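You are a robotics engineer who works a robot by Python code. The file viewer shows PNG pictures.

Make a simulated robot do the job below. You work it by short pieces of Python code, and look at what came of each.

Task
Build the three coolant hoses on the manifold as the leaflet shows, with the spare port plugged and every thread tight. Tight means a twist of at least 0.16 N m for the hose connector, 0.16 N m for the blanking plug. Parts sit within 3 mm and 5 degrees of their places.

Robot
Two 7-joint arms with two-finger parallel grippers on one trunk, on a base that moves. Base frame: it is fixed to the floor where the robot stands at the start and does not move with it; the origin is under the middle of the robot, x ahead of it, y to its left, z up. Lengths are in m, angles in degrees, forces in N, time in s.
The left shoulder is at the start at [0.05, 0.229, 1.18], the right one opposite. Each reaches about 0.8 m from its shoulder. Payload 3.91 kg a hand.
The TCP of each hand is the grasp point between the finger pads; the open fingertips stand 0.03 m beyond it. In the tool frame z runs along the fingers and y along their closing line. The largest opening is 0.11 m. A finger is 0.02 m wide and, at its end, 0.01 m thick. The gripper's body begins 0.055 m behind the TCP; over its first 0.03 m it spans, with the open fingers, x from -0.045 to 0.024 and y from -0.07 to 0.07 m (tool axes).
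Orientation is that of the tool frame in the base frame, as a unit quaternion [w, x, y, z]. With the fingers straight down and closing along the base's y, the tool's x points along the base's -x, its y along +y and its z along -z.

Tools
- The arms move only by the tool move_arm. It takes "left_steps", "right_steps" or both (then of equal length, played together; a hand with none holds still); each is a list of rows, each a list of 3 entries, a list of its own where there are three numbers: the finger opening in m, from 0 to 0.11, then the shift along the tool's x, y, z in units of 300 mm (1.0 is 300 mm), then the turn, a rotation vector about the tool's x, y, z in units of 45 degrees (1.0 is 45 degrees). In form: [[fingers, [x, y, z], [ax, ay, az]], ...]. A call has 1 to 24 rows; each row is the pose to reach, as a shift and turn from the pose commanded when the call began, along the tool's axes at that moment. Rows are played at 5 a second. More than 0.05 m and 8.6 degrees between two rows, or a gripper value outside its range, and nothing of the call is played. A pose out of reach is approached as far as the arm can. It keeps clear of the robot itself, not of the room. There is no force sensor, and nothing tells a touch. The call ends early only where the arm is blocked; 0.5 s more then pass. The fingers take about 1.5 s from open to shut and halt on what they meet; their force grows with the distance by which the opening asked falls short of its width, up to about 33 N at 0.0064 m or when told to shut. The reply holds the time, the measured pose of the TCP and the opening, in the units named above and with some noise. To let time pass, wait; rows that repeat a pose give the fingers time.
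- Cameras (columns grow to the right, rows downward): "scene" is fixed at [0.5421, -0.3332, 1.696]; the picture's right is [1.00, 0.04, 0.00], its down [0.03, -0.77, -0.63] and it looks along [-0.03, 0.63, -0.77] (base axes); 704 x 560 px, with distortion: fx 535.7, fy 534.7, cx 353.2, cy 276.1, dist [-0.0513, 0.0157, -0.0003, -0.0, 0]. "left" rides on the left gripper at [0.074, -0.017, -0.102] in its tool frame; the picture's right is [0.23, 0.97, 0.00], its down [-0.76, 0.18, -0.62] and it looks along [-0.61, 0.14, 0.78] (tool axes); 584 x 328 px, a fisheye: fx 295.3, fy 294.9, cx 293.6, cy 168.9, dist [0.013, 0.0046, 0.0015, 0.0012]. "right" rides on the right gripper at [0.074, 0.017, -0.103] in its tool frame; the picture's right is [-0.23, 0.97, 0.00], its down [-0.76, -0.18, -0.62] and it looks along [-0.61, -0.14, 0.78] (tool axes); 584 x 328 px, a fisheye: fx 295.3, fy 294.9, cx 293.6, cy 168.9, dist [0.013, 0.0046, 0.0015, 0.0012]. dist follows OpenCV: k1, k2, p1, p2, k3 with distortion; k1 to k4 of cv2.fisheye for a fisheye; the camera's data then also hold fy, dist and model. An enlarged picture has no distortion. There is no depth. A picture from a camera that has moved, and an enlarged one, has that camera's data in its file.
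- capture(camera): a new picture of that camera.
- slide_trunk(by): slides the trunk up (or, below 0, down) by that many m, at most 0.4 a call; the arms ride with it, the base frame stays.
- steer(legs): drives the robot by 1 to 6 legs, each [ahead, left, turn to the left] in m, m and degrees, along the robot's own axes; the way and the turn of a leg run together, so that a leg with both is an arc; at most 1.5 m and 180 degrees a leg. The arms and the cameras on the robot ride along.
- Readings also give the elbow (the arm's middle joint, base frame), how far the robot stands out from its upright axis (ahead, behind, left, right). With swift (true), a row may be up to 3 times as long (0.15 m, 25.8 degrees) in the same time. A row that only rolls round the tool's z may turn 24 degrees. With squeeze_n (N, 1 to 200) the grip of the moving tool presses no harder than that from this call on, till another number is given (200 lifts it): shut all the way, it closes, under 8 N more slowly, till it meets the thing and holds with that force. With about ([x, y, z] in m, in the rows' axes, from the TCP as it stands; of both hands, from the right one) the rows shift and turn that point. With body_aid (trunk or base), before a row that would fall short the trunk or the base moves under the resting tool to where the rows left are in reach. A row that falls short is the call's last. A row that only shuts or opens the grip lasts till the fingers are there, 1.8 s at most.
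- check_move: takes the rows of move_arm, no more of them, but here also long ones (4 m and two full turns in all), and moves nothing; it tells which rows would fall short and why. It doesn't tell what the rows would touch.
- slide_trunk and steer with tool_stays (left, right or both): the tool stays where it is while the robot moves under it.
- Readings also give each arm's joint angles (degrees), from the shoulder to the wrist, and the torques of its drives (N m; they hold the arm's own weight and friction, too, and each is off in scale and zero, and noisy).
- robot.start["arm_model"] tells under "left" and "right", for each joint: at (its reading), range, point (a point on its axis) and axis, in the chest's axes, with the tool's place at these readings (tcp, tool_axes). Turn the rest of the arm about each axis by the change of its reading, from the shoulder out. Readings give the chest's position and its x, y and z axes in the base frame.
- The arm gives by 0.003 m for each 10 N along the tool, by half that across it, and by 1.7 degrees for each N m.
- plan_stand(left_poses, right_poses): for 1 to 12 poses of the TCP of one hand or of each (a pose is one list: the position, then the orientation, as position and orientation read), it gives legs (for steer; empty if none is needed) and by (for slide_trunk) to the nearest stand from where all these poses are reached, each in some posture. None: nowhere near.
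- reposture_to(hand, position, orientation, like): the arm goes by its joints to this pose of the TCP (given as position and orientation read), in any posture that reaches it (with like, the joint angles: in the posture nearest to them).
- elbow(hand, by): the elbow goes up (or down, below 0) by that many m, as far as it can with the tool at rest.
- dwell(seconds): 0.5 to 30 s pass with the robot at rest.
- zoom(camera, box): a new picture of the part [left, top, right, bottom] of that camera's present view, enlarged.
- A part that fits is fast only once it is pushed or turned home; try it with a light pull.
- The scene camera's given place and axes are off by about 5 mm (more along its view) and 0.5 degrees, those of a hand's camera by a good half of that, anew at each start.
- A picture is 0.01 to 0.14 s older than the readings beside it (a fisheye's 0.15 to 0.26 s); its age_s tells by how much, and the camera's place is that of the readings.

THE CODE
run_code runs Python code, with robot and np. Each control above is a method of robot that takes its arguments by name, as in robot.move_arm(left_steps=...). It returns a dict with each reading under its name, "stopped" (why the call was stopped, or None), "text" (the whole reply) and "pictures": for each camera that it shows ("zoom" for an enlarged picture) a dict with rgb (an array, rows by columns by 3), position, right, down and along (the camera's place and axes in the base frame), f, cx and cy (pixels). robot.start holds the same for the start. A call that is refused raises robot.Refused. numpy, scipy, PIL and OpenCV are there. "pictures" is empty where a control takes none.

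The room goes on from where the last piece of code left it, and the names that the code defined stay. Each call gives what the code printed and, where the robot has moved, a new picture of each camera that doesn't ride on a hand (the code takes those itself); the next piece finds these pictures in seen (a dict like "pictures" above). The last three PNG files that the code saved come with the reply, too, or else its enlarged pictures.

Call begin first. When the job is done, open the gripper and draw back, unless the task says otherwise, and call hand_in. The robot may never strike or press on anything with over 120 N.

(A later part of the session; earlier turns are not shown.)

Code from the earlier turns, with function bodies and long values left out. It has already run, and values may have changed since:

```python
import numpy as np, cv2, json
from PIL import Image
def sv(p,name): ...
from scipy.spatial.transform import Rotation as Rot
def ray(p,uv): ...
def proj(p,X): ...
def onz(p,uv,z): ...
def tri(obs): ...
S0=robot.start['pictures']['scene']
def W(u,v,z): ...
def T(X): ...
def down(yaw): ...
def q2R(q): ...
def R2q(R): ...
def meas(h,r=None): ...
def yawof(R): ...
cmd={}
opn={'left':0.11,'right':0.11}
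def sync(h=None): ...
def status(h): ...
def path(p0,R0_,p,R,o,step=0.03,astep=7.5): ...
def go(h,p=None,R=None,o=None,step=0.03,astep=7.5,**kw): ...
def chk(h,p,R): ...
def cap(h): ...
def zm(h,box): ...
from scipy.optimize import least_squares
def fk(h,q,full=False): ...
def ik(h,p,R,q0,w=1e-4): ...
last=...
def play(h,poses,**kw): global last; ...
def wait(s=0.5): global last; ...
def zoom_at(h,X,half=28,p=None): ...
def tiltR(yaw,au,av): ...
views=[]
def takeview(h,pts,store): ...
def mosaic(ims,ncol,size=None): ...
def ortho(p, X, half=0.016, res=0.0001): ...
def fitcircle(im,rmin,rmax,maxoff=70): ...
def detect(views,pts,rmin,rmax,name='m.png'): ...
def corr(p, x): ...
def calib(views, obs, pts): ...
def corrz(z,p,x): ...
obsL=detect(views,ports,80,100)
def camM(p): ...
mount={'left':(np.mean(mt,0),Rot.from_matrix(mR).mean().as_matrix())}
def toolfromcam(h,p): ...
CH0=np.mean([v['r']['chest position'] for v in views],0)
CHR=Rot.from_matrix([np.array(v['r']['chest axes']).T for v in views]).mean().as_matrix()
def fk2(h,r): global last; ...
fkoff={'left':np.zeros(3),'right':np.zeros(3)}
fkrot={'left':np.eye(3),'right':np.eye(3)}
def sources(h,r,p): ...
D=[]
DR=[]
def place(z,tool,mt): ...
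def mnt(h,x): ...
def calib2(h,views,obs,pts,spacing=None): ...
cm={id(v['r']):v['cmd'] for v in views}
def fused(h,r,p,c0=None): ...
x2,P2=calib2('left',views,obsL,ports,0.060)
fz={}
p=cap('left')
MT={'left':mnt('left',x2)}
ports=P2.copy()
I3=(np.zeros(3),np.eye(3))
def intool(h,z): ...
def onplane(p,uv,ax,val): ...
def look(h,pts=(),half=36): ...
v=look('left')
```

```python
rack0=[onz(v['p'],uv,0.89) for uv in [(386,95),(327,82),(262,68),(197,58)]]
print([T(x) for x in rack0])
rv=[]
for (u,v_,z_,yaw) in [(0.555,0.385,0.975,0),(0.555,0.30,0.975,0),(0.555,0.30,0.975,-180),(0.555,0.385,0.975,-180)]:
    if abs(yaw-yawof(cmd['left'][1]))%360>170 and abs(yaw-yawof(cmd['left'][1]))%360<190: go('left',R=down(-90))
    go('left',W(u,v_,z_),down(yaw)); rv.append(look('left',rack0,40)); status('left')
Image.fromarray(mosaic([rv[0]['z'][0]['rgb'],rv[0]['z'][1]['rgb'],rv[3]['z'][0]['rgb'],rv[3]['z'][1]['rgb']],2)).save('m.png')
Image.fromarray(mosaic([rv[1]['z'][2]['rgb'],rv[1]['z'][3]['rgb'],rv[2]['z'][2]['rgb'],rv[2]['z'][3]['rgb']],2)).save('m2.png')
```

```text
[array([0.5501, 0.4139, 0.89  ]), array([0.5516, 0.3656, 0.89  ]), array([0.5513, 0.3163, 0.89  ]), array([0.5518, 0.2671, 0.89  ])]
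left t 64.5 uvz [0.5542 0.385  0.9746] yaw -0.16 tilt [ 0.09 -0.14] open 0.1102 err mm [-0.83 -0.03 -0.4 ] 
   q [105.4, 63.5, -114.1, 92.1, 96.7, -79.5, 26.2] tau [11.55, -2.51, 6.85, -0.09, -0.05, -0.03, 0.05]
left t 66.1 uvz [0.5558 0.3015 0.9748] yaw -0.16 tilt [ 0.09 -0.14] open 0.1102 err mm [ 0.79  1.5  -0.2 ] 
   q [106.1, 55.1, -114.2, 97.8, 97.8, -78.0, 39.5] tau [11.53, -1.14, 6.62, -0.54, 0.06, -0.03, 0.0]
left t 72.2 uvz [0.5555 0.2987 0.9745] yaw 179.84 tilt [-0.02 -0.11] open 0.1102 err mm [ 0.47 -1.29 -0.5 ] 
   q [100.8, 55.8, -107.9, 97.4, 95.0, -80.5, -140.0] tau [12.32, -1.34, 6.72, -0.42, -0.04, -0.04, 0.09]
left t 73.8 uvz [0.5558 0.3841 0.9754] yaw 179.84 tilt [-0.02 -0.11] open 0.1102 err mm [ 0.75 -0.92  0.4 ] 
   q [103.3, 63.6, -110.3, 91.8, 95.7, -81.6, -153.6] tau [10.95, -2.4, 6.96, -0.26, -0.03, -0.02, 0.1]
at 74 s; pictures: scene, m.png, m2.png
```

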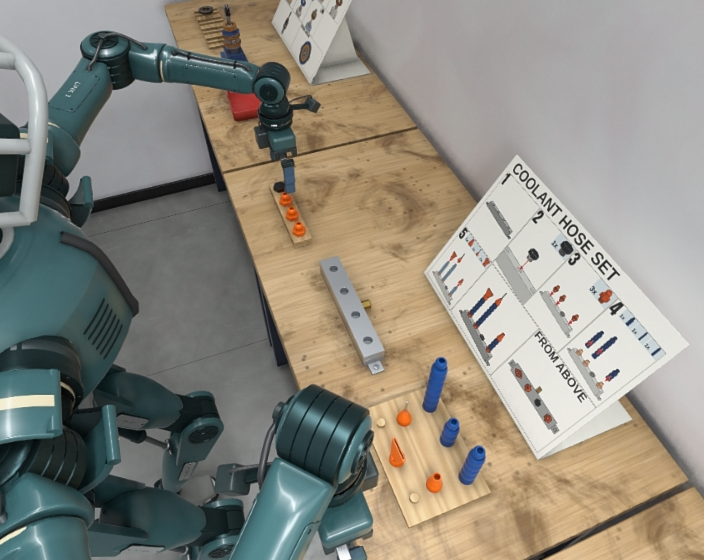

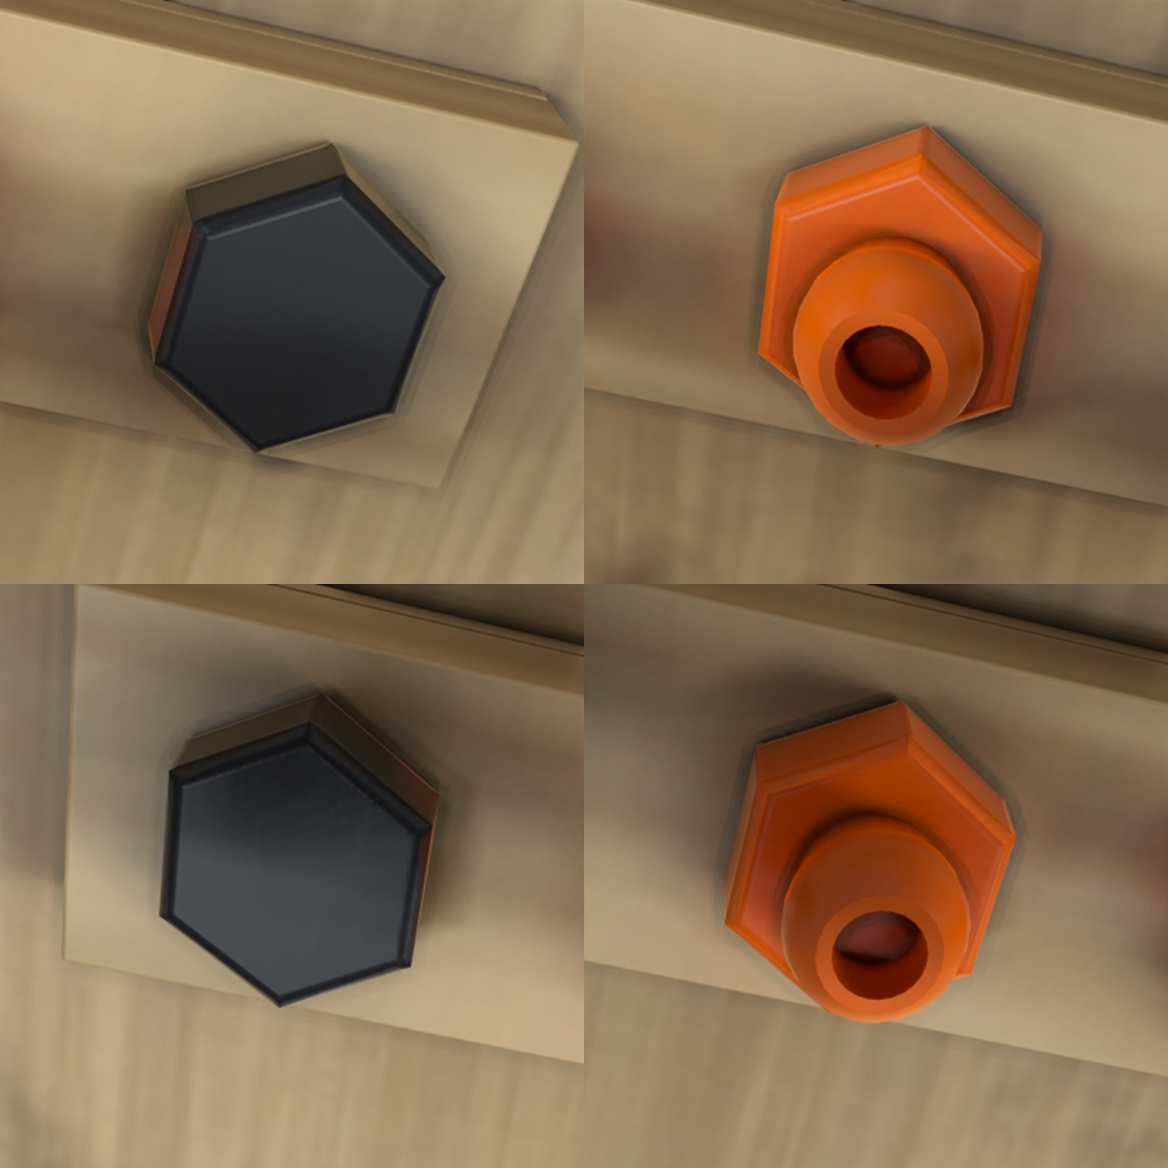

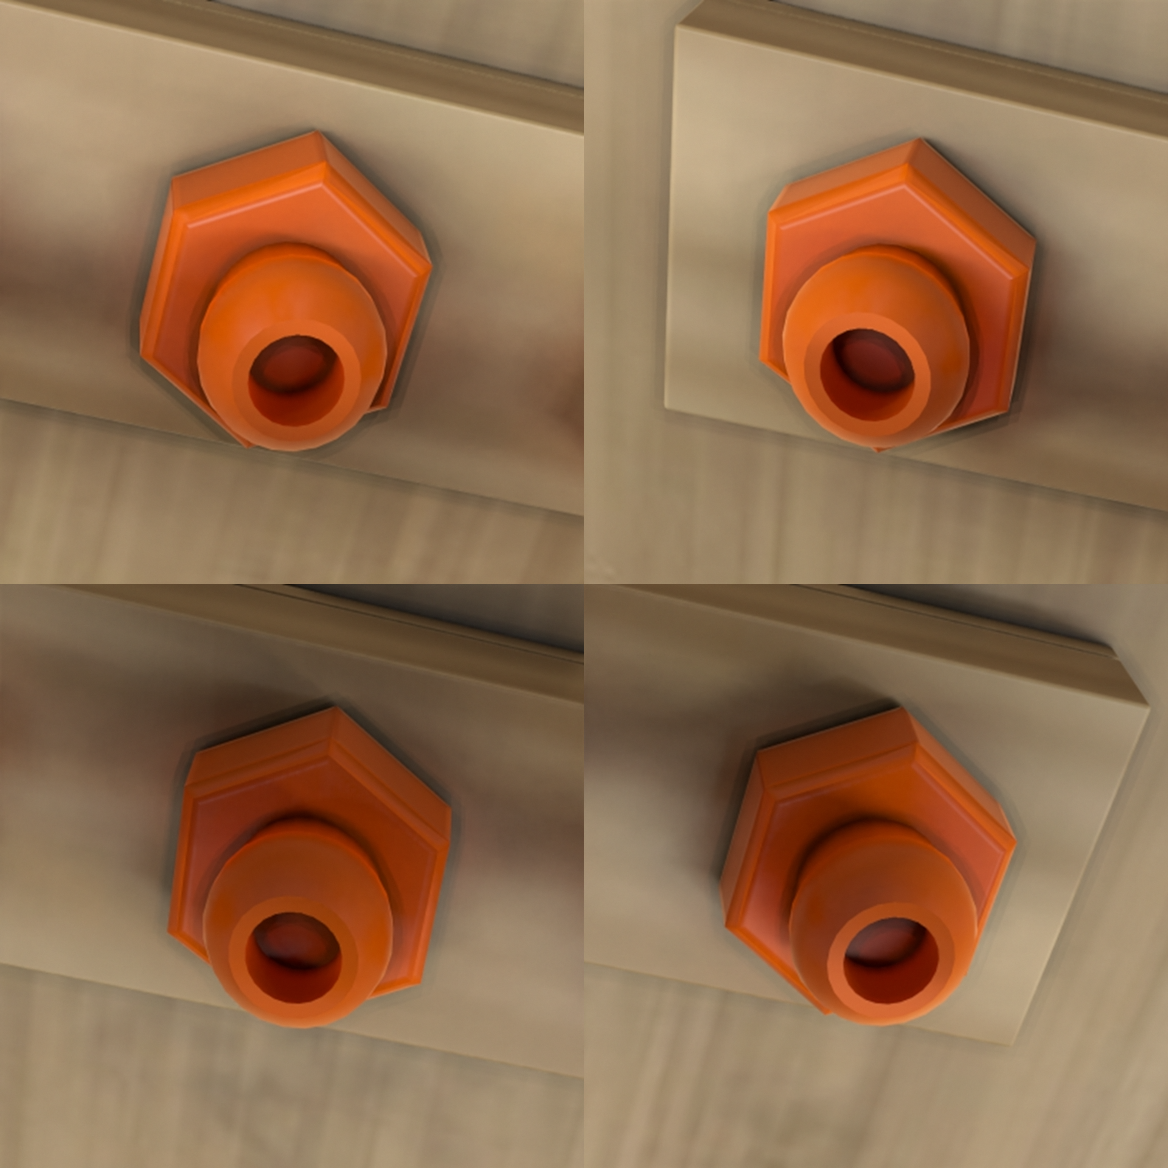

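```python
a=[(345,174),(444,278),(393,413),(258,451),(155,363),(196,221)]
b=[(280,423),(160,331),(170,186),(308,140),(433,238),(410,382)]
C=[]
for x,y in zip(a,b):
    X,e=tri([(rv[0]['z'][0],x),(rv[3]['z'][0],y)]); C.append(T(X)); print(T(X),e)
C=np.array(C); c=C.mean(0); d=C-c; print('plug',c,np.hypot(d[:,0],d[:,1])*1000,np.degrees(np.arctan2(d[:,1],d[:,0])))
plug=W(*c)
cons=[]
for ob in [[(rv[0]['z'][1],(299,372)),(rv[3]['z'][1],(295,371))],[(rv[1]['z'][2],(296,380)),(rv[2]['z'][2],(294,373))],[(rv[1]['z'][3],(283,374)),(rv[2]['z'][3],(307,375))]]:
    X,e=tri(ob); cons.append(X); print('con top',T(X),e)
print('rack corner',[T(x) if i==0 else x for i,x in enumerate(tri([(rv[0]['z'][0],(577,141)),(rv[3]['z'][0],(65,375))]))])
print('rack corner',[T(x) if i==0 else x for i,x in enumerate(tri([(rv[1]['z'][3],(93,25)),(rv[2]['z'][3],(427,461))]))])
for x,y in [((323,162),(242,430)),((447,261),(142,342)),((425,410),(176,199)),((295,452),(334,160)),((177,360),(431,252)),((185,211),(388,372))]:
    X,e=tri([(rv[1]['z'][3],x),(rv[2]['z'][3],y)]); print('c3 hex',T(X),e,T(X-cons[2])*1000)
# bottom corners
for k,uv,ref in [(0,(330,142),C[0])]:
    o,d=ray(rv[0]['z'][0],uv); o=T(o);d=T(d); print('plug hex bottom',o+d*(ref[0]-o[0])/d[0])
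o,d=ray(rv[0]['z'][0],(540,90)); o=T(o);d=T(d); print(o,d)
```

```text
[0.5364 0.4161 0.8881] [0.44 0.44]
[0.5439 0.4291 0.8884] [0.42 0.42]
[0.5588 0.4292 0.8883] [0.44 0.44]
[0.5661 0.4166 0.8883] [0.51 0.51]
[0.5592 0.4034 0.8877] [0.48 0.48]
[0.544  0.4033 0.8881] [0.42 0.42]
plug [0.5514 0.4163 0.8881] [15.0194 14.8144 14.8654 14.7142 15.0426 14.9372] [-179.1976  120.3487   60.0045    1.356   -58.6948 -119.9385]
con top [0.5518 0.3662 0.905 ] [0.25 0.25]
con top [0.5518 0.3164 0.9058] [0.22 0.22]
con top [0.5522 0.2665 0.9056] [0.28 0.28]
rack corner [array([0.5313, 0.4408, 0.8768]), array([0.45, 0.45])]
rack corner [array([0.5326, 0.2418, 0.8781]), array([0.33, 0.33])]
c3 hex [0.5372 0.2663 0.8892] [0.32 0.32] [-14.9858  -0.1481 -16.4535]
c3 hex [0.5441 0.2793 0.8883] [0.47 0.47] [ -8.0407  12.8339 -17.3311]
c3 hex [0.5596 0.2798 0.8885] [0.07 0.07] [  7.4709  13.3565 -17.0739]
c3 hex [0.567  0.2666 0.8894] [0.45 0.45] [ 14.8006   0.1838 -16.1923]
c3 hex [0.56   0.2538 0.8886] [0.28 0.28] [  7.8248 -12.6993 -16.9918]
c3 hex [0.5457 0.2529 0.8864] [0.55 0.55] [ -6.5007 -13.5424 -19.2276]
plug hex bottom [0.5364 0.4164 0.8785]
[0.4826 0.3693 1.0732] [ 0.2114  0.3125 -0.9261]
at 74 s; pictures: none, as the robot has not moved
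```

```python
def est(h):
    return fused(h,last,cap(h),cmd[h])
def fine(h,p,R=None,n=2,tol=0.00035,**kw):
    # go to p and trim the level error that the fused readings show
    go(h,p,R,**kw)
    for i in range(n):
        wait(0.5); e=p-est(h)[0]; e[2]=0
        if np.linalg.norm(e)<tol: break
        go(h,cmd[h][0]+e)
    else: wait(0.5)
    print('fine: est',T(est(h)[0]),'want',T(p),'cmd',T(cmd[h][0]))
def dz(h,d,**kw): go(h,cmd[h][0]+np.array([0,0,d]),**kw)
go('left',R=down(-90)); go('left',W(0.5514,0.4163,0.96),down(0.5),o=0.04)
fine('left',W(0.5514,0.4163,0.925))
v=look('left',[plug],50); sv(v['z'][0],'z1.png')
im,back=ortho(v['z'][0],plug,0.025); im=im.copy(); cv2.circle(im,(250,250),150,(0,255,0),1); Image.fromarray(im).save('z2.png')
status('left')
```

```text
fine: est [0.5522 0.4156 0.925 ] want [0.5514 0.4163 0.925 ] cmd [0.5515 0.4149 0.925 ]
left t 83.6 uvz [0.5519 0.4156 0.9254] yaw 0.65 tilt [-0.11  0.02] open 0.0397 err mm [0.33 0.68 0.4 ] 
   q [93.5, 65.6, -108.1, 87.9, 92.0, -75.3, 22.4] tau [11.27, -0.28, 6.53, -0.1, -0.03, -0.07, 0.09]
at 84 s; pictures: scene, z1.png, z2.png
```

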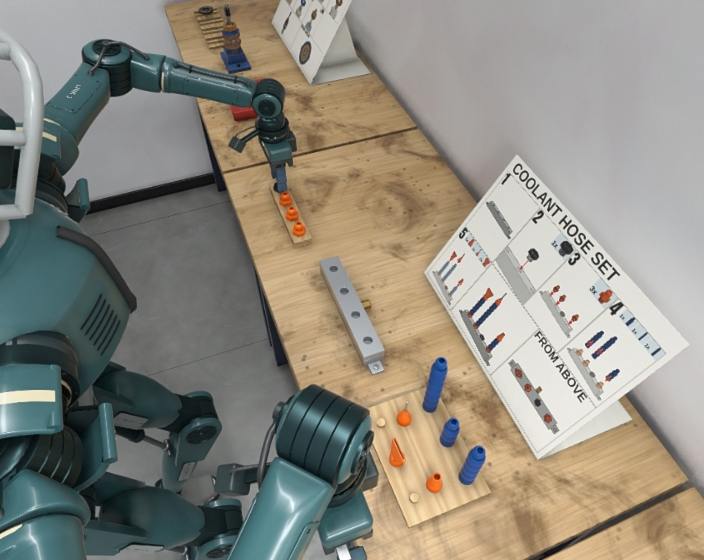

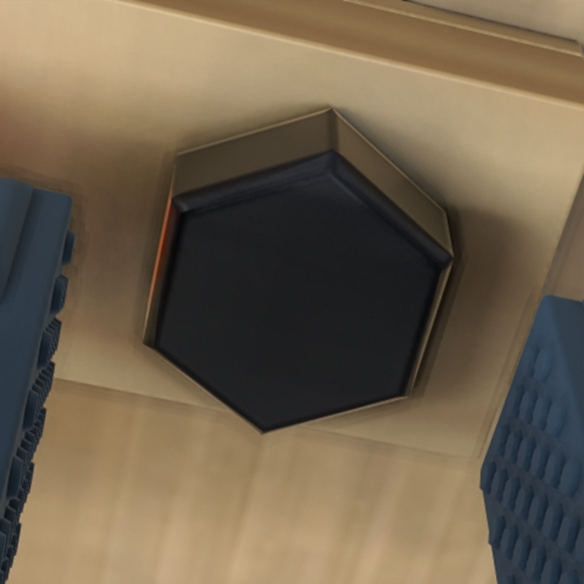

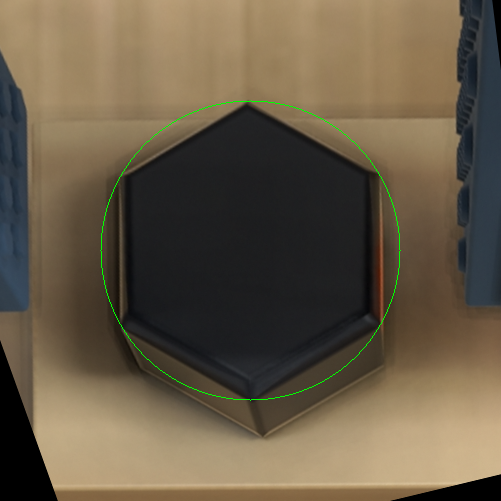

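```python
go('left',W(0.5511,0.4158,0.9105),step=0.005); wait(0.5); print(T(est('left')[0])); status('left')
go('left',o=0.0,squeeze_n=200); wait(0.5); status('left'); print(T(est('left')[0]))
g0=look('left',[plug],60); sv(g0['z'][0],'z1.png')
dz('left',0.02,step=0.004); dz('left',0.03,step=0.015); status('left')
held=cmd['left'][0]-[0,0,0.025]
v=look('left',[held],60); sv(v['z'][0],'z2.png')
def szoom(X,half=30):
    c=proj(S0,X); return zm('scene',[c[0]-half*1.25,c[1]-half,c[0]+half*1.25,c[1]+half])
sv(szoom(held,40),'z3.png')
```

```text
[0.5513 0.4161 0.9106]
left t 85.1 uvz [0.55   0.4155 0.9102] yaw 0.65 tilt [-0.11  0.02] open 0.0397 err mm [-1.12 -0.26 -0.3 ] 
   q [91.8, 65.0, -109.2, 87.1, 91.6, -72.5, 22.3] tau [11.11, 0.01, 6.43, 0.13, -0.03, -0.02, 0.07]
left t 86.2 uvz [0.55   0.4155 0.9102] yaw 0.65 tilt [-0.11  0.02] open 0.0286 err mm [-1.12 -0.26 -0.3 ] 
   q [91.8, 65.0, -109.2, 87.1, 91.6, -72.5, 22.3] tau [11.0, -0.19, 6.07, -0.05, -0.02, -0.02, 0.05]
[0.5513 0.4161 0.9106]
left t 88.9 uvz [0.5514 0.4165 0.9591] yaw 0.65 tilt [0.02 0.11] open 0.0286 err mm [ 0.26  0.67 -1.4 ] 
   q [96.3, 66.7, -106.1, 89.0, 92.7, -79.9, 22.4] tau [10.86, -1.31, 6.46, -0.27, 0.09, -0.1, -0.06]
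at 90 s; pictures: scene, z1.png, z2.png, z3.png
```

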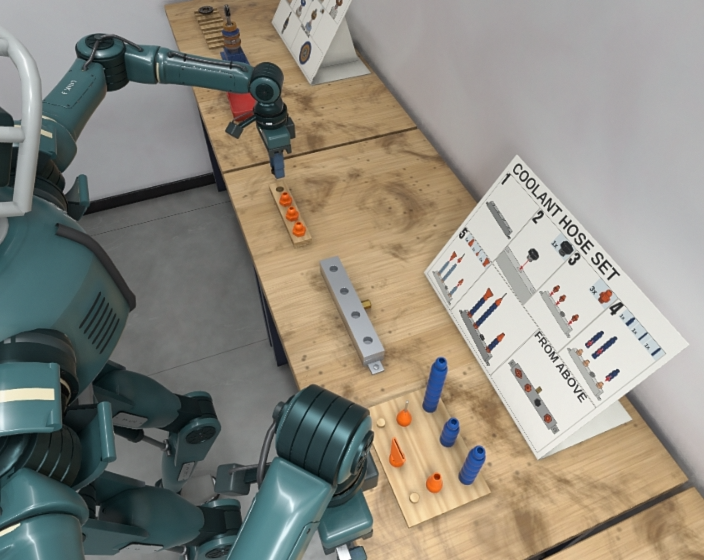

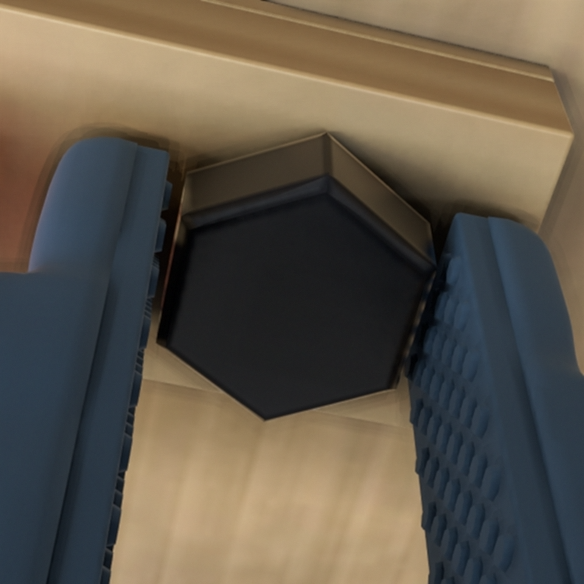

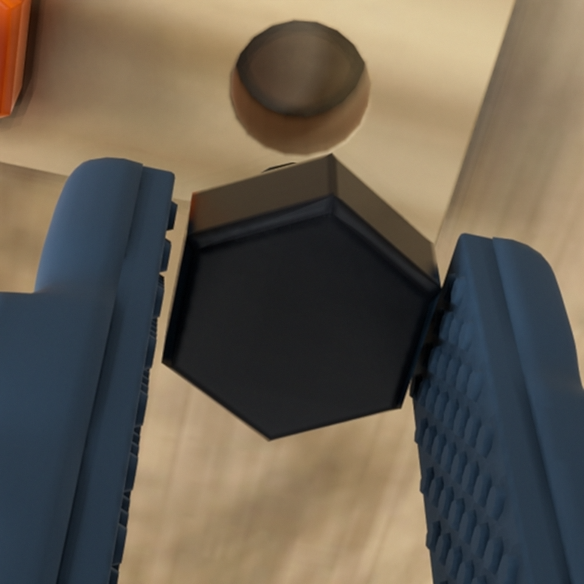

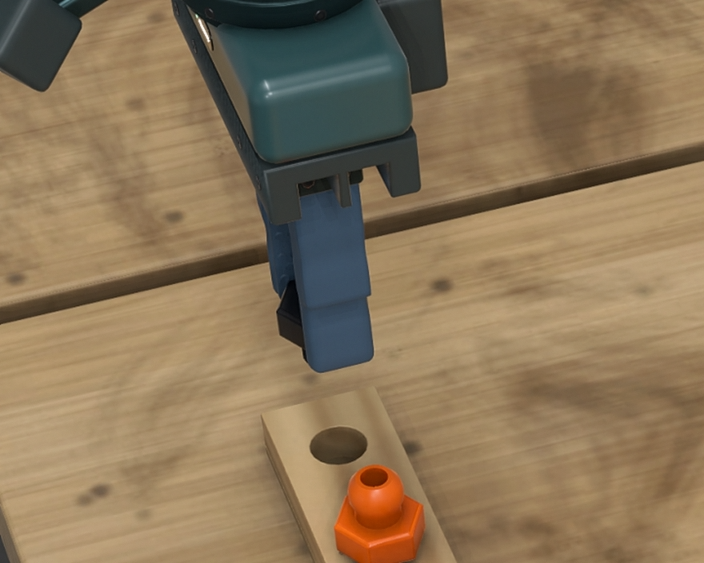

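```python
def hexfit(h,z,uvs,r=0.0149):
    zt=intool(h,z)
    def f(x):
        a=x[3]+np.radians(60)*np.arange(len(uvs))*sg
        P=np.c_[x[0]+r*np.cos(a),x[1]+r*np.sin(a),x[2]+0*a]
        return (proj(zt,P)-np.array(uvs)).ravel()
    best=None
    for sg in (1,-1):
        s=least_squares(f,[0,0,0.022,0],x_scale=[.001,.001,.001,.1])
        if best is None or s.cost<best.cost: best=s
    return best.x[:3],np.degrees(best.x[3]),np.std(best.fun)
c,a,e=hexfit('left',v['z'][0],[(333,197),(440,287),(402,407),(269,440),(163,361),(190,236)]); print(c*1000,a,e)
P3=ports[2]; print(T(P3))
go('left',W(0.56,0.30,0.99)); go('left',P3+[0,0,0.09],down(0)); go('left',P3+[0,0,0.065],down(90)); status('left')
v=look('left',list(ports),36); sv(v['p'],'l.png')
sv(szoom(P3+[0,0,0.02],32),'z3.png')
```

```text
[-0.6065  0.1885 22.1532] 0.18100830755384018 0.8836189041550055
[0.5841 0.0115 0.8938]
left t 95.9 uvz [0.5848 0.011  0.9582] yaw 90.10 tilt [0. 0.] open 0.0286 err mm [ 0.63 -0.57 -0.58] 
   q [93.7, 10.3, -104.6, 75.6, 97.1, -77.4, 153.9] tau [14.95, 0.74, 6.49, -0.86, -0.01, 0.05, 0.0]
at 97 s; pictures: scene, l.png, z3.png
```

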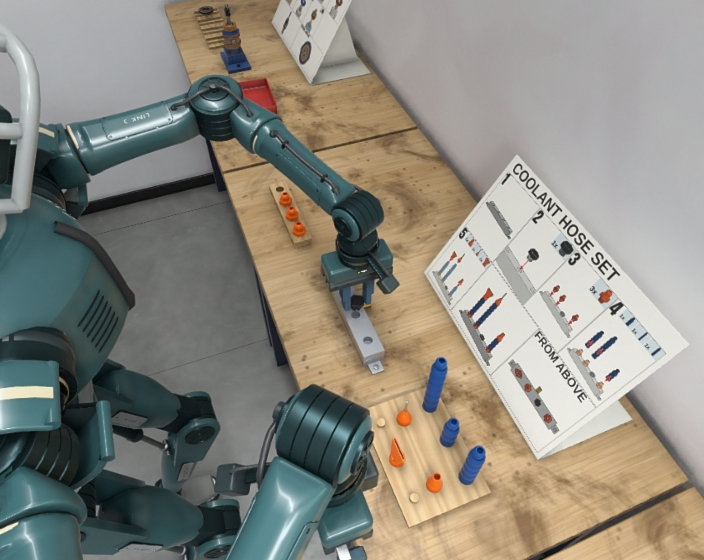

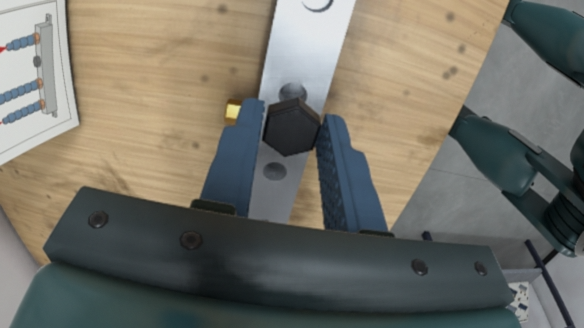

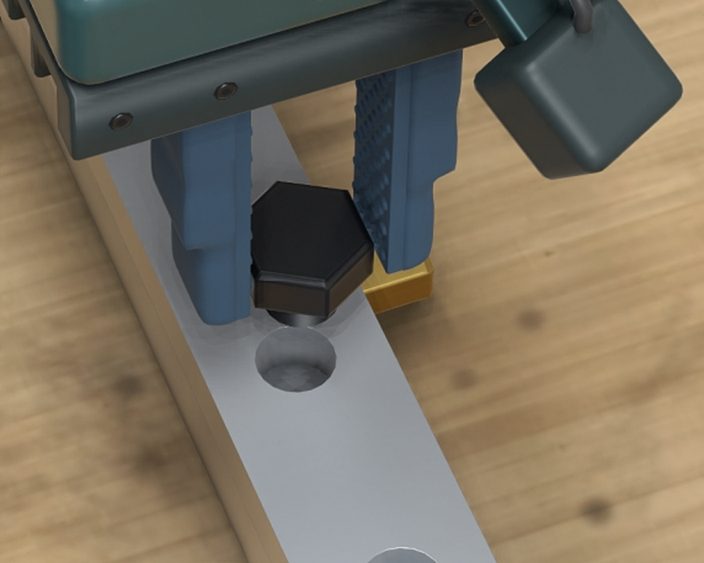

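```python
RP=0.00875
def locate(h,use,verbose=True,dowait=True):
    if dowait: wait(0.5)
    p=cap(h); tl=fused(h,last,p,cmd[h]); pc=place(p,tl,MT[h]); ob=[]
    for k in use:
        z=zoom_at(h,ports[k],36,pc)
        if z is None: continue
        z=place(z,tl,MT[h]); im,back=ortho(z,ports[k]); cx,cy,r,s,fr=fitcircle(im,82,93,40)
        if fr>0.75: ob.append((k,z,proj(z,back(cx,cy)),r,back(cx,cy)))
    if not ob: print('no port seen'); return tl
    def f(d):
        o=[]
        for k,z,uv,r,_ in ob: o+=list((proj(z,ports[k]-d)-uv)/z['f']*np.linalg.norm(ports[k]-z['position'])/0.00008)
        return np.r_[o,d/[0.001,0.001,0.002]]
    d=least_squares(f,np.zeros(3),x_scale=0.001).x
    if verbose: print('ports',[(o[0],round(o[3],1)) for o in ob],'vis',T(tl[0]+d)*1000,'vis-fused',T(d)*1000,'vis-cmd',T(tl[0]+d-cmd[h][0])*1000)
    return tl[0]+d,tl[1]
inh=np.array([-0.0006,0.0002,0.0])
go('left',P3+[0,0,0.052]-down(90)@inh,step=0.005)
t=locate('left',[0,1,3]); print('plug off',T(t[0]+t[1]@(inh+[0,0,0.04])-P3)*1000)
sv(szoom(P3+[0,0,0.01],24),'z3.png')
# depth of a port
z=views[3]['z'][2]; z=place(z,fused('left',views[3]['r'],views[3]['p']),MT['left'])
z=views[0]['z'][2]; z=place(z,fused('left',views[0]['r'],views[0]['p']),MT['left'])
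ims=[]
for d in (0.010,0.013,0.016):
    im,_=ortho(z,P3-[0,0,d]); im=im.copy(); cv2.circle(im,(160,160),87,(0,255,0),1); ims.append(im)
Image.fromarray(mosaic(ims,3)).save('m.png')
```

```text
ports [(1, np.float64(86.5))] vis [585.176   11.0596 946.1035] vis-fused [-0.1993 -0.0213  0.0148] vis-cmd [0.8311 0.1118 0.3225]
plug off [ 0.8593  0.0284 12.3212]
at 98 s; pictures: scene, z3.png, m.png
```

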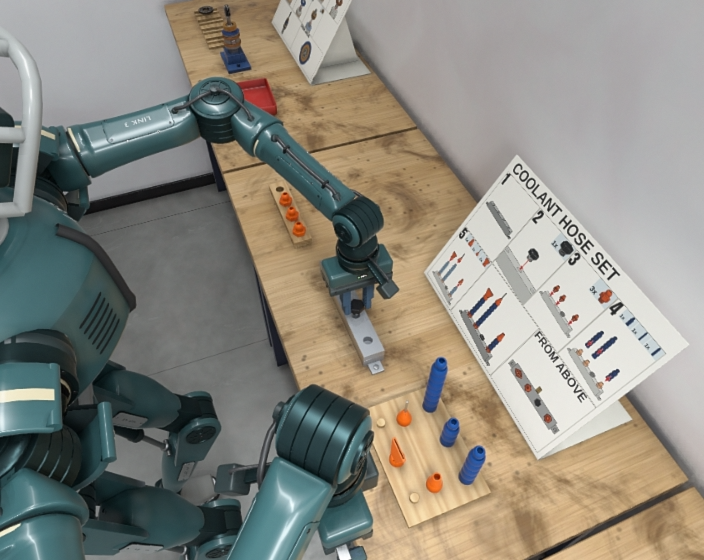

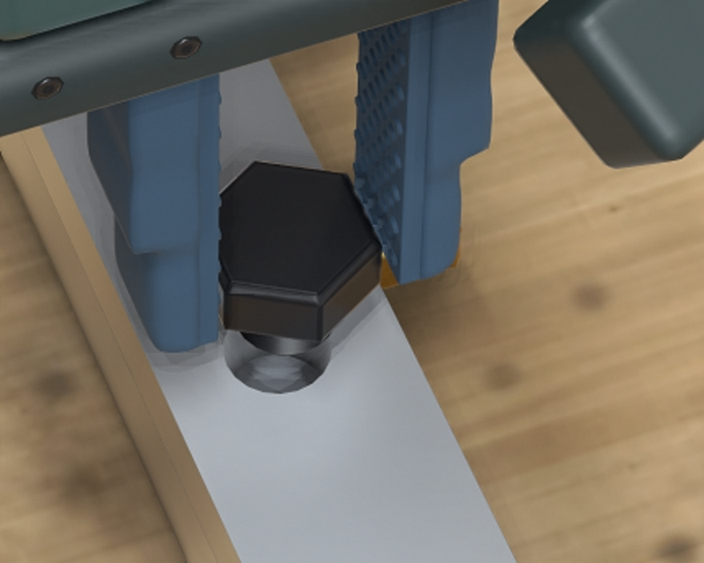

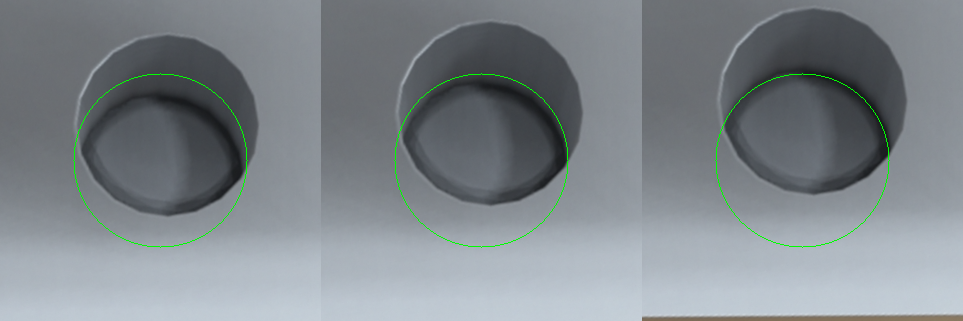

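```python
def taus(h,n=3):
    a=[last[h+'_joint torques']]
    for i in range(n-1): wait(0.5); a.append(last[h+'_joint torques'])
    return np.mean(a,0)
go('left',cmd['left'][0]+W(-0.0007,0,-0.003))
for i in range(6):
    t=locate('left',[0,1]); print('   cmd z %.4f'%cmd['left'][0][2],'read z',last['left_position'][2],'off',T(t[0]+t[1]@inh-P3)[:2]*1000,taus('left',2))
    if t[0][2]-cmd['left'][0][2]>0.0018: break
    if i<5: dz('left',-0.002)
sv(szoom(P3+[0,0,0.01],24),'z3.png')
v=look('left',[P3+[0,0,0.015]],60); sv(v['z'][0],'z1.png')
```

```text
ports [(1, np.float64(86.6))] vis [584.2558  11.3057 943.0181] vis-fused [0.1529 0.0635 0.1601] vis-cmd [0.6109 0.3579 0.2371]
   cmd z 0.9428 read z 0.9422 off [-0.0866  0.3587] [15.255  0.205  6.14  -0.565  0.02  -0.015  0.045]
ports [(1, np.float64(86.8))] vis [584.2792  11.4403 940.7806] vis-fused [ 0.0053 -0.1397 -0.5075] vis-cmd [ 0.6343  0.4926 -0.0004]
   cmd z 0.9408 read z 0.9426 off [-0.0634  0.4933] [15.465  0.21   6.15  -0.575  0.015  0.01   0.045]
ports [(1, np.float64(86.6))] vis [584.3665  11.6057 938.6217] vis-fused [ 0.1585 -0.088  -0.3946] vis-cmd [ 0.7216  0.6579 -0.1593]
   cmd z 0.9388 read z 0.9385 off [0.0233 0.6584] [15.15  -0.02   6.195 -0.575 -0.005 -0.01   0.065]
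ports [(1, np.float64(86.6))] vis [584.3198  11.2947 936.9473] vis-fused [-0.0181 -0.0087 -0.024 ] vis-cmd [0.6749 0.3469 0.1663]
   cmd z 0.9368 read z 0.9371 off [-0.0231  0.3475] [15.24   0.35   6.175 -0.565 -0.015 -0.035  0.05 ]
ports [(1, np.float64(86.6))] vis [584.2695  11.532  934.5785] vis-fused [-0.4288 -0.1378 -0.3228] vis-cmd [ 0.6246  0.5842 -0.2025]
   cmd z 0.9348 read z 0.9349 off [-0.0738  0.5848] [15.24   0.375  6.245 -0.42   0.005  0.03   0.05 ]
ports [(1, np.float64(86.5))] vis [584.7702  10.8062 933.4346] vis-fused [-0.1918  0.0405  0.2469] vis-cmd [ 1.1253 -0.1416  0.6536]
   cmd z 0.9328 read z 0.9333 off [ 0.427  -0.1411] [15.345 -0.145  6.195 -0.675 -0.075  0.065  0.08 ]
at 108 s; pictures: scene, z3.png, z1.png
```

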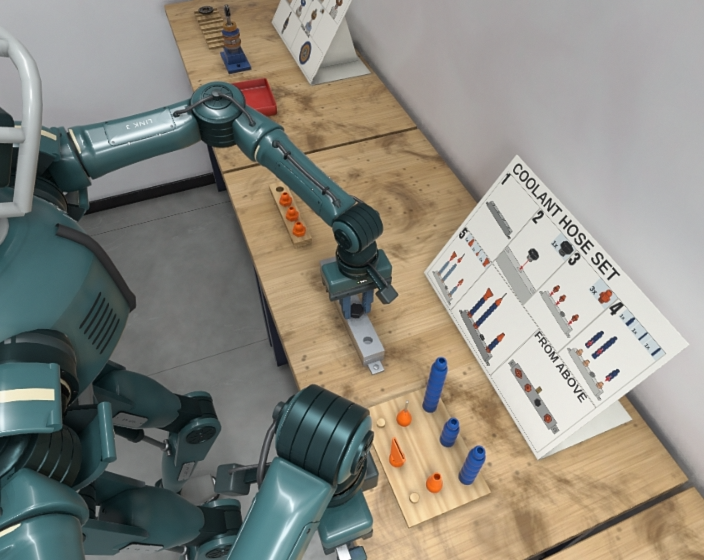

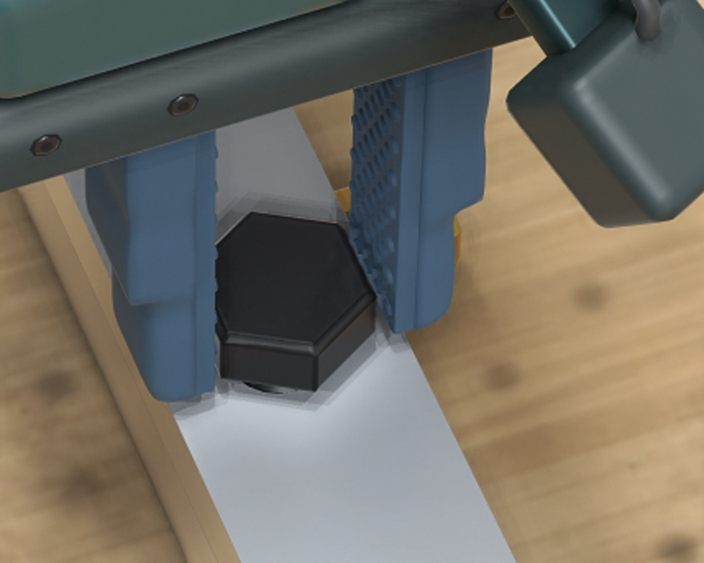

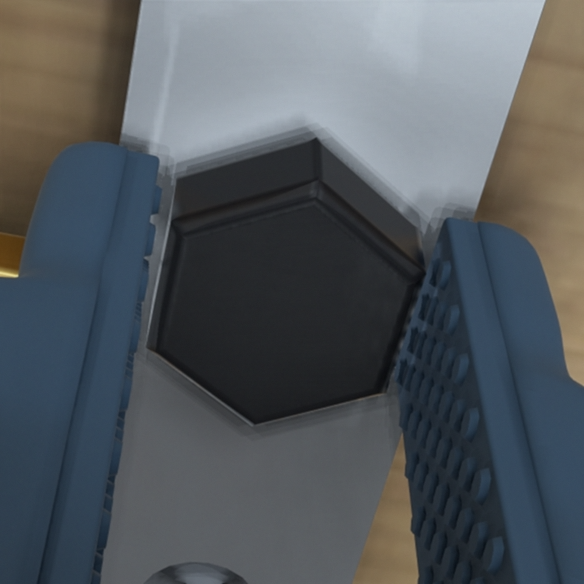

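```python
for i in range(3):
    dz('left',-0.0015)
    t=locate('left',[0,1]); print('   cmd z %.4f'%cmd['left'][0][2],'read z',last['left_position'][2],'off',T(t[0]+t[1]@inh-P3)[:2]*1000,taus('left',3),last['left_joint angles'])
    if t[0][2]-cmd['left'][0][2]>0.0018: break
sv(szoom(P3+[0,0,0.01],24),'z3.png')
v=look('left',[P3+[0,0,0.015]],60); sv(v['z'][0],'z1.png'); status('left')
```

```text
ports [(1, np.float64(86.6))] vis [584.5074  11.2619 931.4771] vis-fused [ 0.2481 -0.0021 -0.1284] vis-cmd [0.8626 0.3141 0.1961]
   cmd z 0.9313 read z 0.9316 off [0.1645 0.3148] [15.6533  0.04    6.2433 -0.5867 -0.1067  0.1833  0.0467] [92.6, 9.5, -107.3, 74.8, 97.2, -74.5, 153.6]
ports [(1, np.float64(86.4))] vis [584.1816  11.2005 930.3331] vis-fused [0.0155 0.0522 0.1966] vis-cmd [0.5367 0.2527 0.5521]
   cmd z 0.9298 read z 0.9296 off [-0.161   0.2534] [15.0667  0.2233  6.0433 -1.2433 -0.42    0.5567  0.0433] [92.4, 9.4, -107.3, 74.6, 97.1, -74.5, 153.5]
ports [(1, np.float64(85.8))] vis [584.15    11.385  930.1234] vis-fused [-0.0224  0.2244  0.8885] vis-cmd [0.5051 0.4372 1.8424]
   cmd z 0.9283 read z 0.9296 off [-0.1927  0.4379] [14.2133  0.1233  5.5233 -1.2233 -0.4533  0.6333  0.04  ] [92.4, 9.4, -107.3, 74.6, 97.1, -74.5, 153.5]
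left t 114.2 uvz [0.5837 0.0111 0.9296] yaw 89.84 tilt [-0.1  -0.06] open 0.0286 err mm [0.1  0.15 1.32] 
   q [92.4, 9.4, -107.3, 74.6, 97.1, -74.5, 153.5] tau [14.14, 0.16, 5.46, -0.94, -0.46, 0.67, 0.06]
at 114 s; pictures: scene, z3.png, z1.png
```

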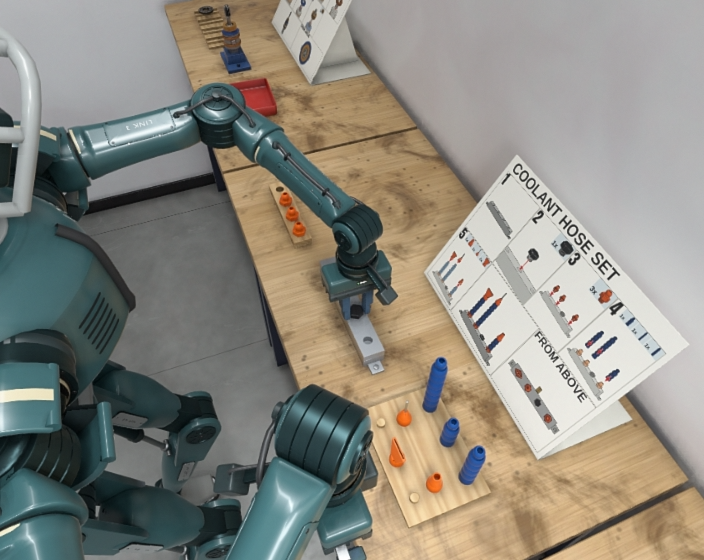

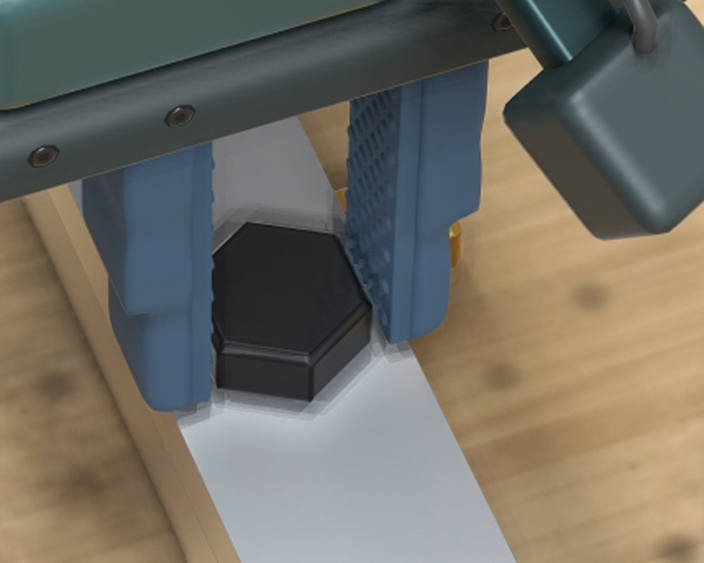

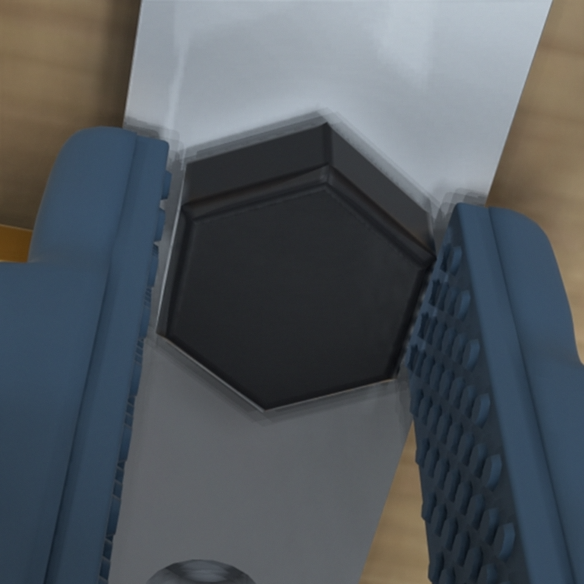

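```python
def jac(h,r,tip=0.035):
    global last
    keep=last; last=r; p,R,pts,ax=fk(h,r[h+'_joint angles'],True); last=keep
    X=p+R[:,2]*tip
    return np.array([np.r_[T(np.cross(a,X-c)),T(a)] for c,a in zip(pts,ax)])
def force(h,tau,tau0,r=None,tip=0.035):
    J=jac(h,r or last,tip)[:6,:3]; w=np.array([1/.3,1/.3,1/.2,1/.15,1/.04,1/.04])
    return np.linalg.lstsq(J*w[:,None],-(np.array(tau)-tau0)[:6]*w,rcond=None)[0]   # force on the hand, u v z
tau0=np.array([15.25,0.2,6.19,-0.55,0.0,0.0,0.05])
print(force('left',[14.2,0.13,5.5,-1.15,-0.455,0.645,0.04],tau0))
axis=cmd['left'][0]+cmd['left'][1]@inh
yaw=90.0
def turn(h,yaw0,yaw1,axis,inh,dzz=0.0,astep=10,o=None):
    n=int(np.ceil(abs(yaw1-yaw0)/astep)); o=opn[h] if o is None else o
    ps=[]
    for k in range(1,n+1):
        R=down(yaw0+(yaw1-yaw0)*k/n); ps.append((axis+[0,0,dzz*k/n]-R@inh,R,o))
    play(h,ps)
for i in range(6):
    turn('left',yaw,yaw-30,axis,inh,astep=7.5); yaw-=30
    t=locate('left',[0,1,3],False); tq=taus('left',2)
    print(yaw,'yaw %.2f'%yawof(t[1]),'vis',T(t[0]+t[1]@inh-P3)*1000,'cmdz %.1f'%((cmd['left'][0][2]-P3[2])*1000),'F',np.round(force('left',tq,tau0),1),'t7 %.3f'%tq[6],last['left_opening'])
    if abs(tq[6])>0.25: break
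sv(szoom(P3+[0,0,0.01],24),'z3.png')
v=look('left',[P3+[0,0,0.015]],60); sv(v['z'][0],'z1.png'); status('left')
```

```text
[-3.1365  1.6341  4.4604]
60.0 yaw 60.05 vis [ 0.2365  0.5072 35.1582] cmdz 34.5 F [-0.8  1.1  4.6] t7 0.055 0.0286
30.0 yaw 30.09 vis [ 0.1103  0.3771 36.4266] cmdz 34.5 F [1.1 0.3 4.4] t7 0.050 0.0286
0.0 yaw -0.10 vis [ 0.2785  0.1486 36.1979] cmdz 34.5 F [-0.1  0.9  3.4] t7 0.020 0.0286
-30.0 yaw -30.08 vis [ 0.2699  0.0595 36.1733] cmdz 34.5 F [0.5 2.5 3.5] t7 0.015 0.0286
-60.0 yaw -59.89 vis [ 0.4421 -0.0437 35.5935] cmdz 34.5 F [ 2.  -0.   2.9] t7 0.075 0.0286
-90.0 yaw -90.17 vis [ 0.2532 -0.5475 35.5139] cmdz 34.5 F [0.8 0.8 5.1] t7 0.005 0.0286
left t 127.8 uvz [0.5842 0.0118 0.9292] yaw -90.25 tilt [ 0.09 -0.35] open 0.0286 err mm [ 0.99 -0.39  0.92] 
   q [87.9, 10.7, -101.3, 74.9, 91.1, -77.9, -26.0] tau [12.76, -0.26, 4.98, 0.41, 0.15, 0.05, -0.01]
at 128 s; pictures: scene, z3.png, z1.png
```

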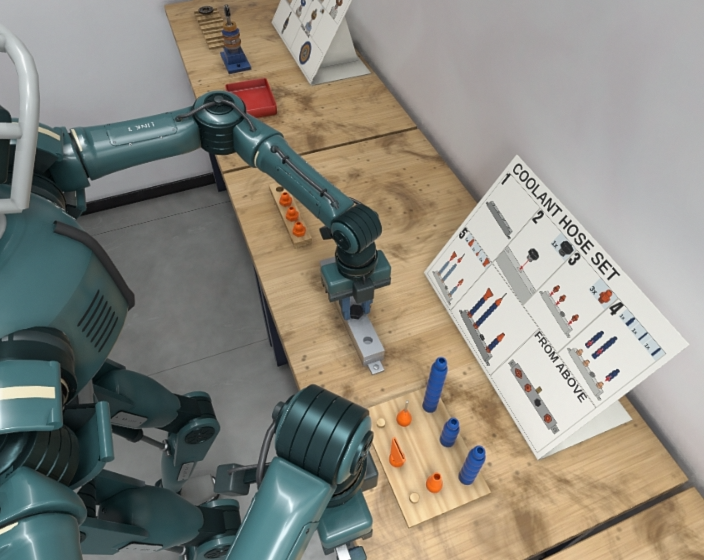

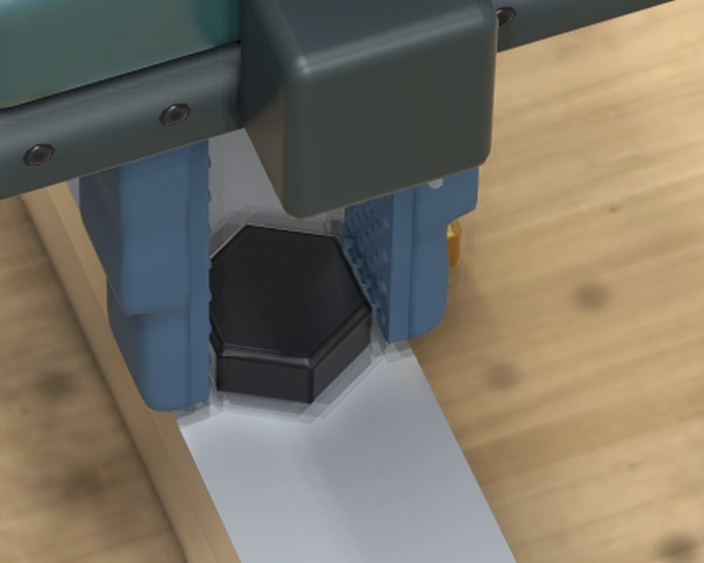

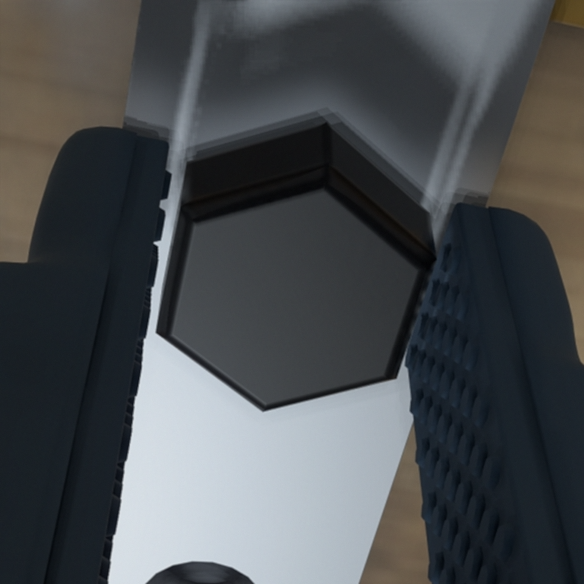

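```python
for i in range(4):
    turn('left',yaw,yaw-30,axis,inh,dzz=-0.00015,astep=7.5); yaw-=30; axis[2]-=0.00015
    t=locate('left',[0,1,3],False); tq=taus('left',2)
    print(yaw,'yaw %.2f'%yawof(t[1]),'vis',T(t[0]+t[1]@inh-P3)*1000,'cmdz %.1f'%((cmd['left'][0][2]-P3[2])*1000),'F',np.round(force('left',tq,tau0),1),'t7 %.3f'%tq[6],last['left_opening'])
    if abs(tq[6])>0.25: break
a=szoom(P3+[0,0,0.01],24)
dz('left',0.003); t=locate('left',[0,1,3]); tq=taus('left',3); print('pull',T(t[0]-P3)*1000,'cmdz %.1f'%((cmd['left'][0][2]-P3[2])*1000),np.round(force('left',tq,tau0),1))
b=szoom(P3+[0,0,0.01],24)
dz('left',-0.002); axis[2]+=0.001
Image.fromarray(mosaic([a['rgb'],b['rgb']],2)).save('m.png'); status('left')
```

```text
no port seen
-120.0 yaw -120.34 vis [ 0.3243 -0.8395 35.1548] cmdz 34.4 F [0.7 0.7 5.5] t7 0.010 0.0286
-150.0 yaw -150.01 vis [-0.4    -0.3041 35.1672] cmdz 34.2 F [1.  1.9 4.2] t7 0.005 0.0286
-180.0 yaw 179.71 vis [-0.3987 -0.1693 35.5674] cmdz 34.1 F [0.5 0.4 4.1] t7 0.025 0.0286
-210.0 yaw 149.78 vis [-0.2356 -0.0399 35.3902] cmdz 33.9 F [-1.8  1.7  3.6] t7 0.015 0.0286
ports [(0, np.float64(86.7)), (1, np.float64(87.3)), (3, np.float64(87.0))] vis [584.5191  11.3643 929.1897] vis-fused [ 0.1504 -0.0795 -0.9313] vis-cmd [ 0.4546 -0.0567 -1.4913]
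pull [ 0.3742 -0.1835 35.4087] cmdz 36.9 [-2.1  0.8 -3.8]
left t 138.9 uvz [0.5848 0.0115 0.928 ] yaw 149.78 tilt [-0.26  0.  ] open 0.0286 err mm [ 0.72  0.1  -0.68] 
   q [88.5, 10.1, -102.4, 74.2, 92.3, -77.6, -146.4] tau [15.53, -0.03, 6.73, -1.1, -0.53, 0.51, 0.01]
at 139 s; pictures: scene, m.png
```

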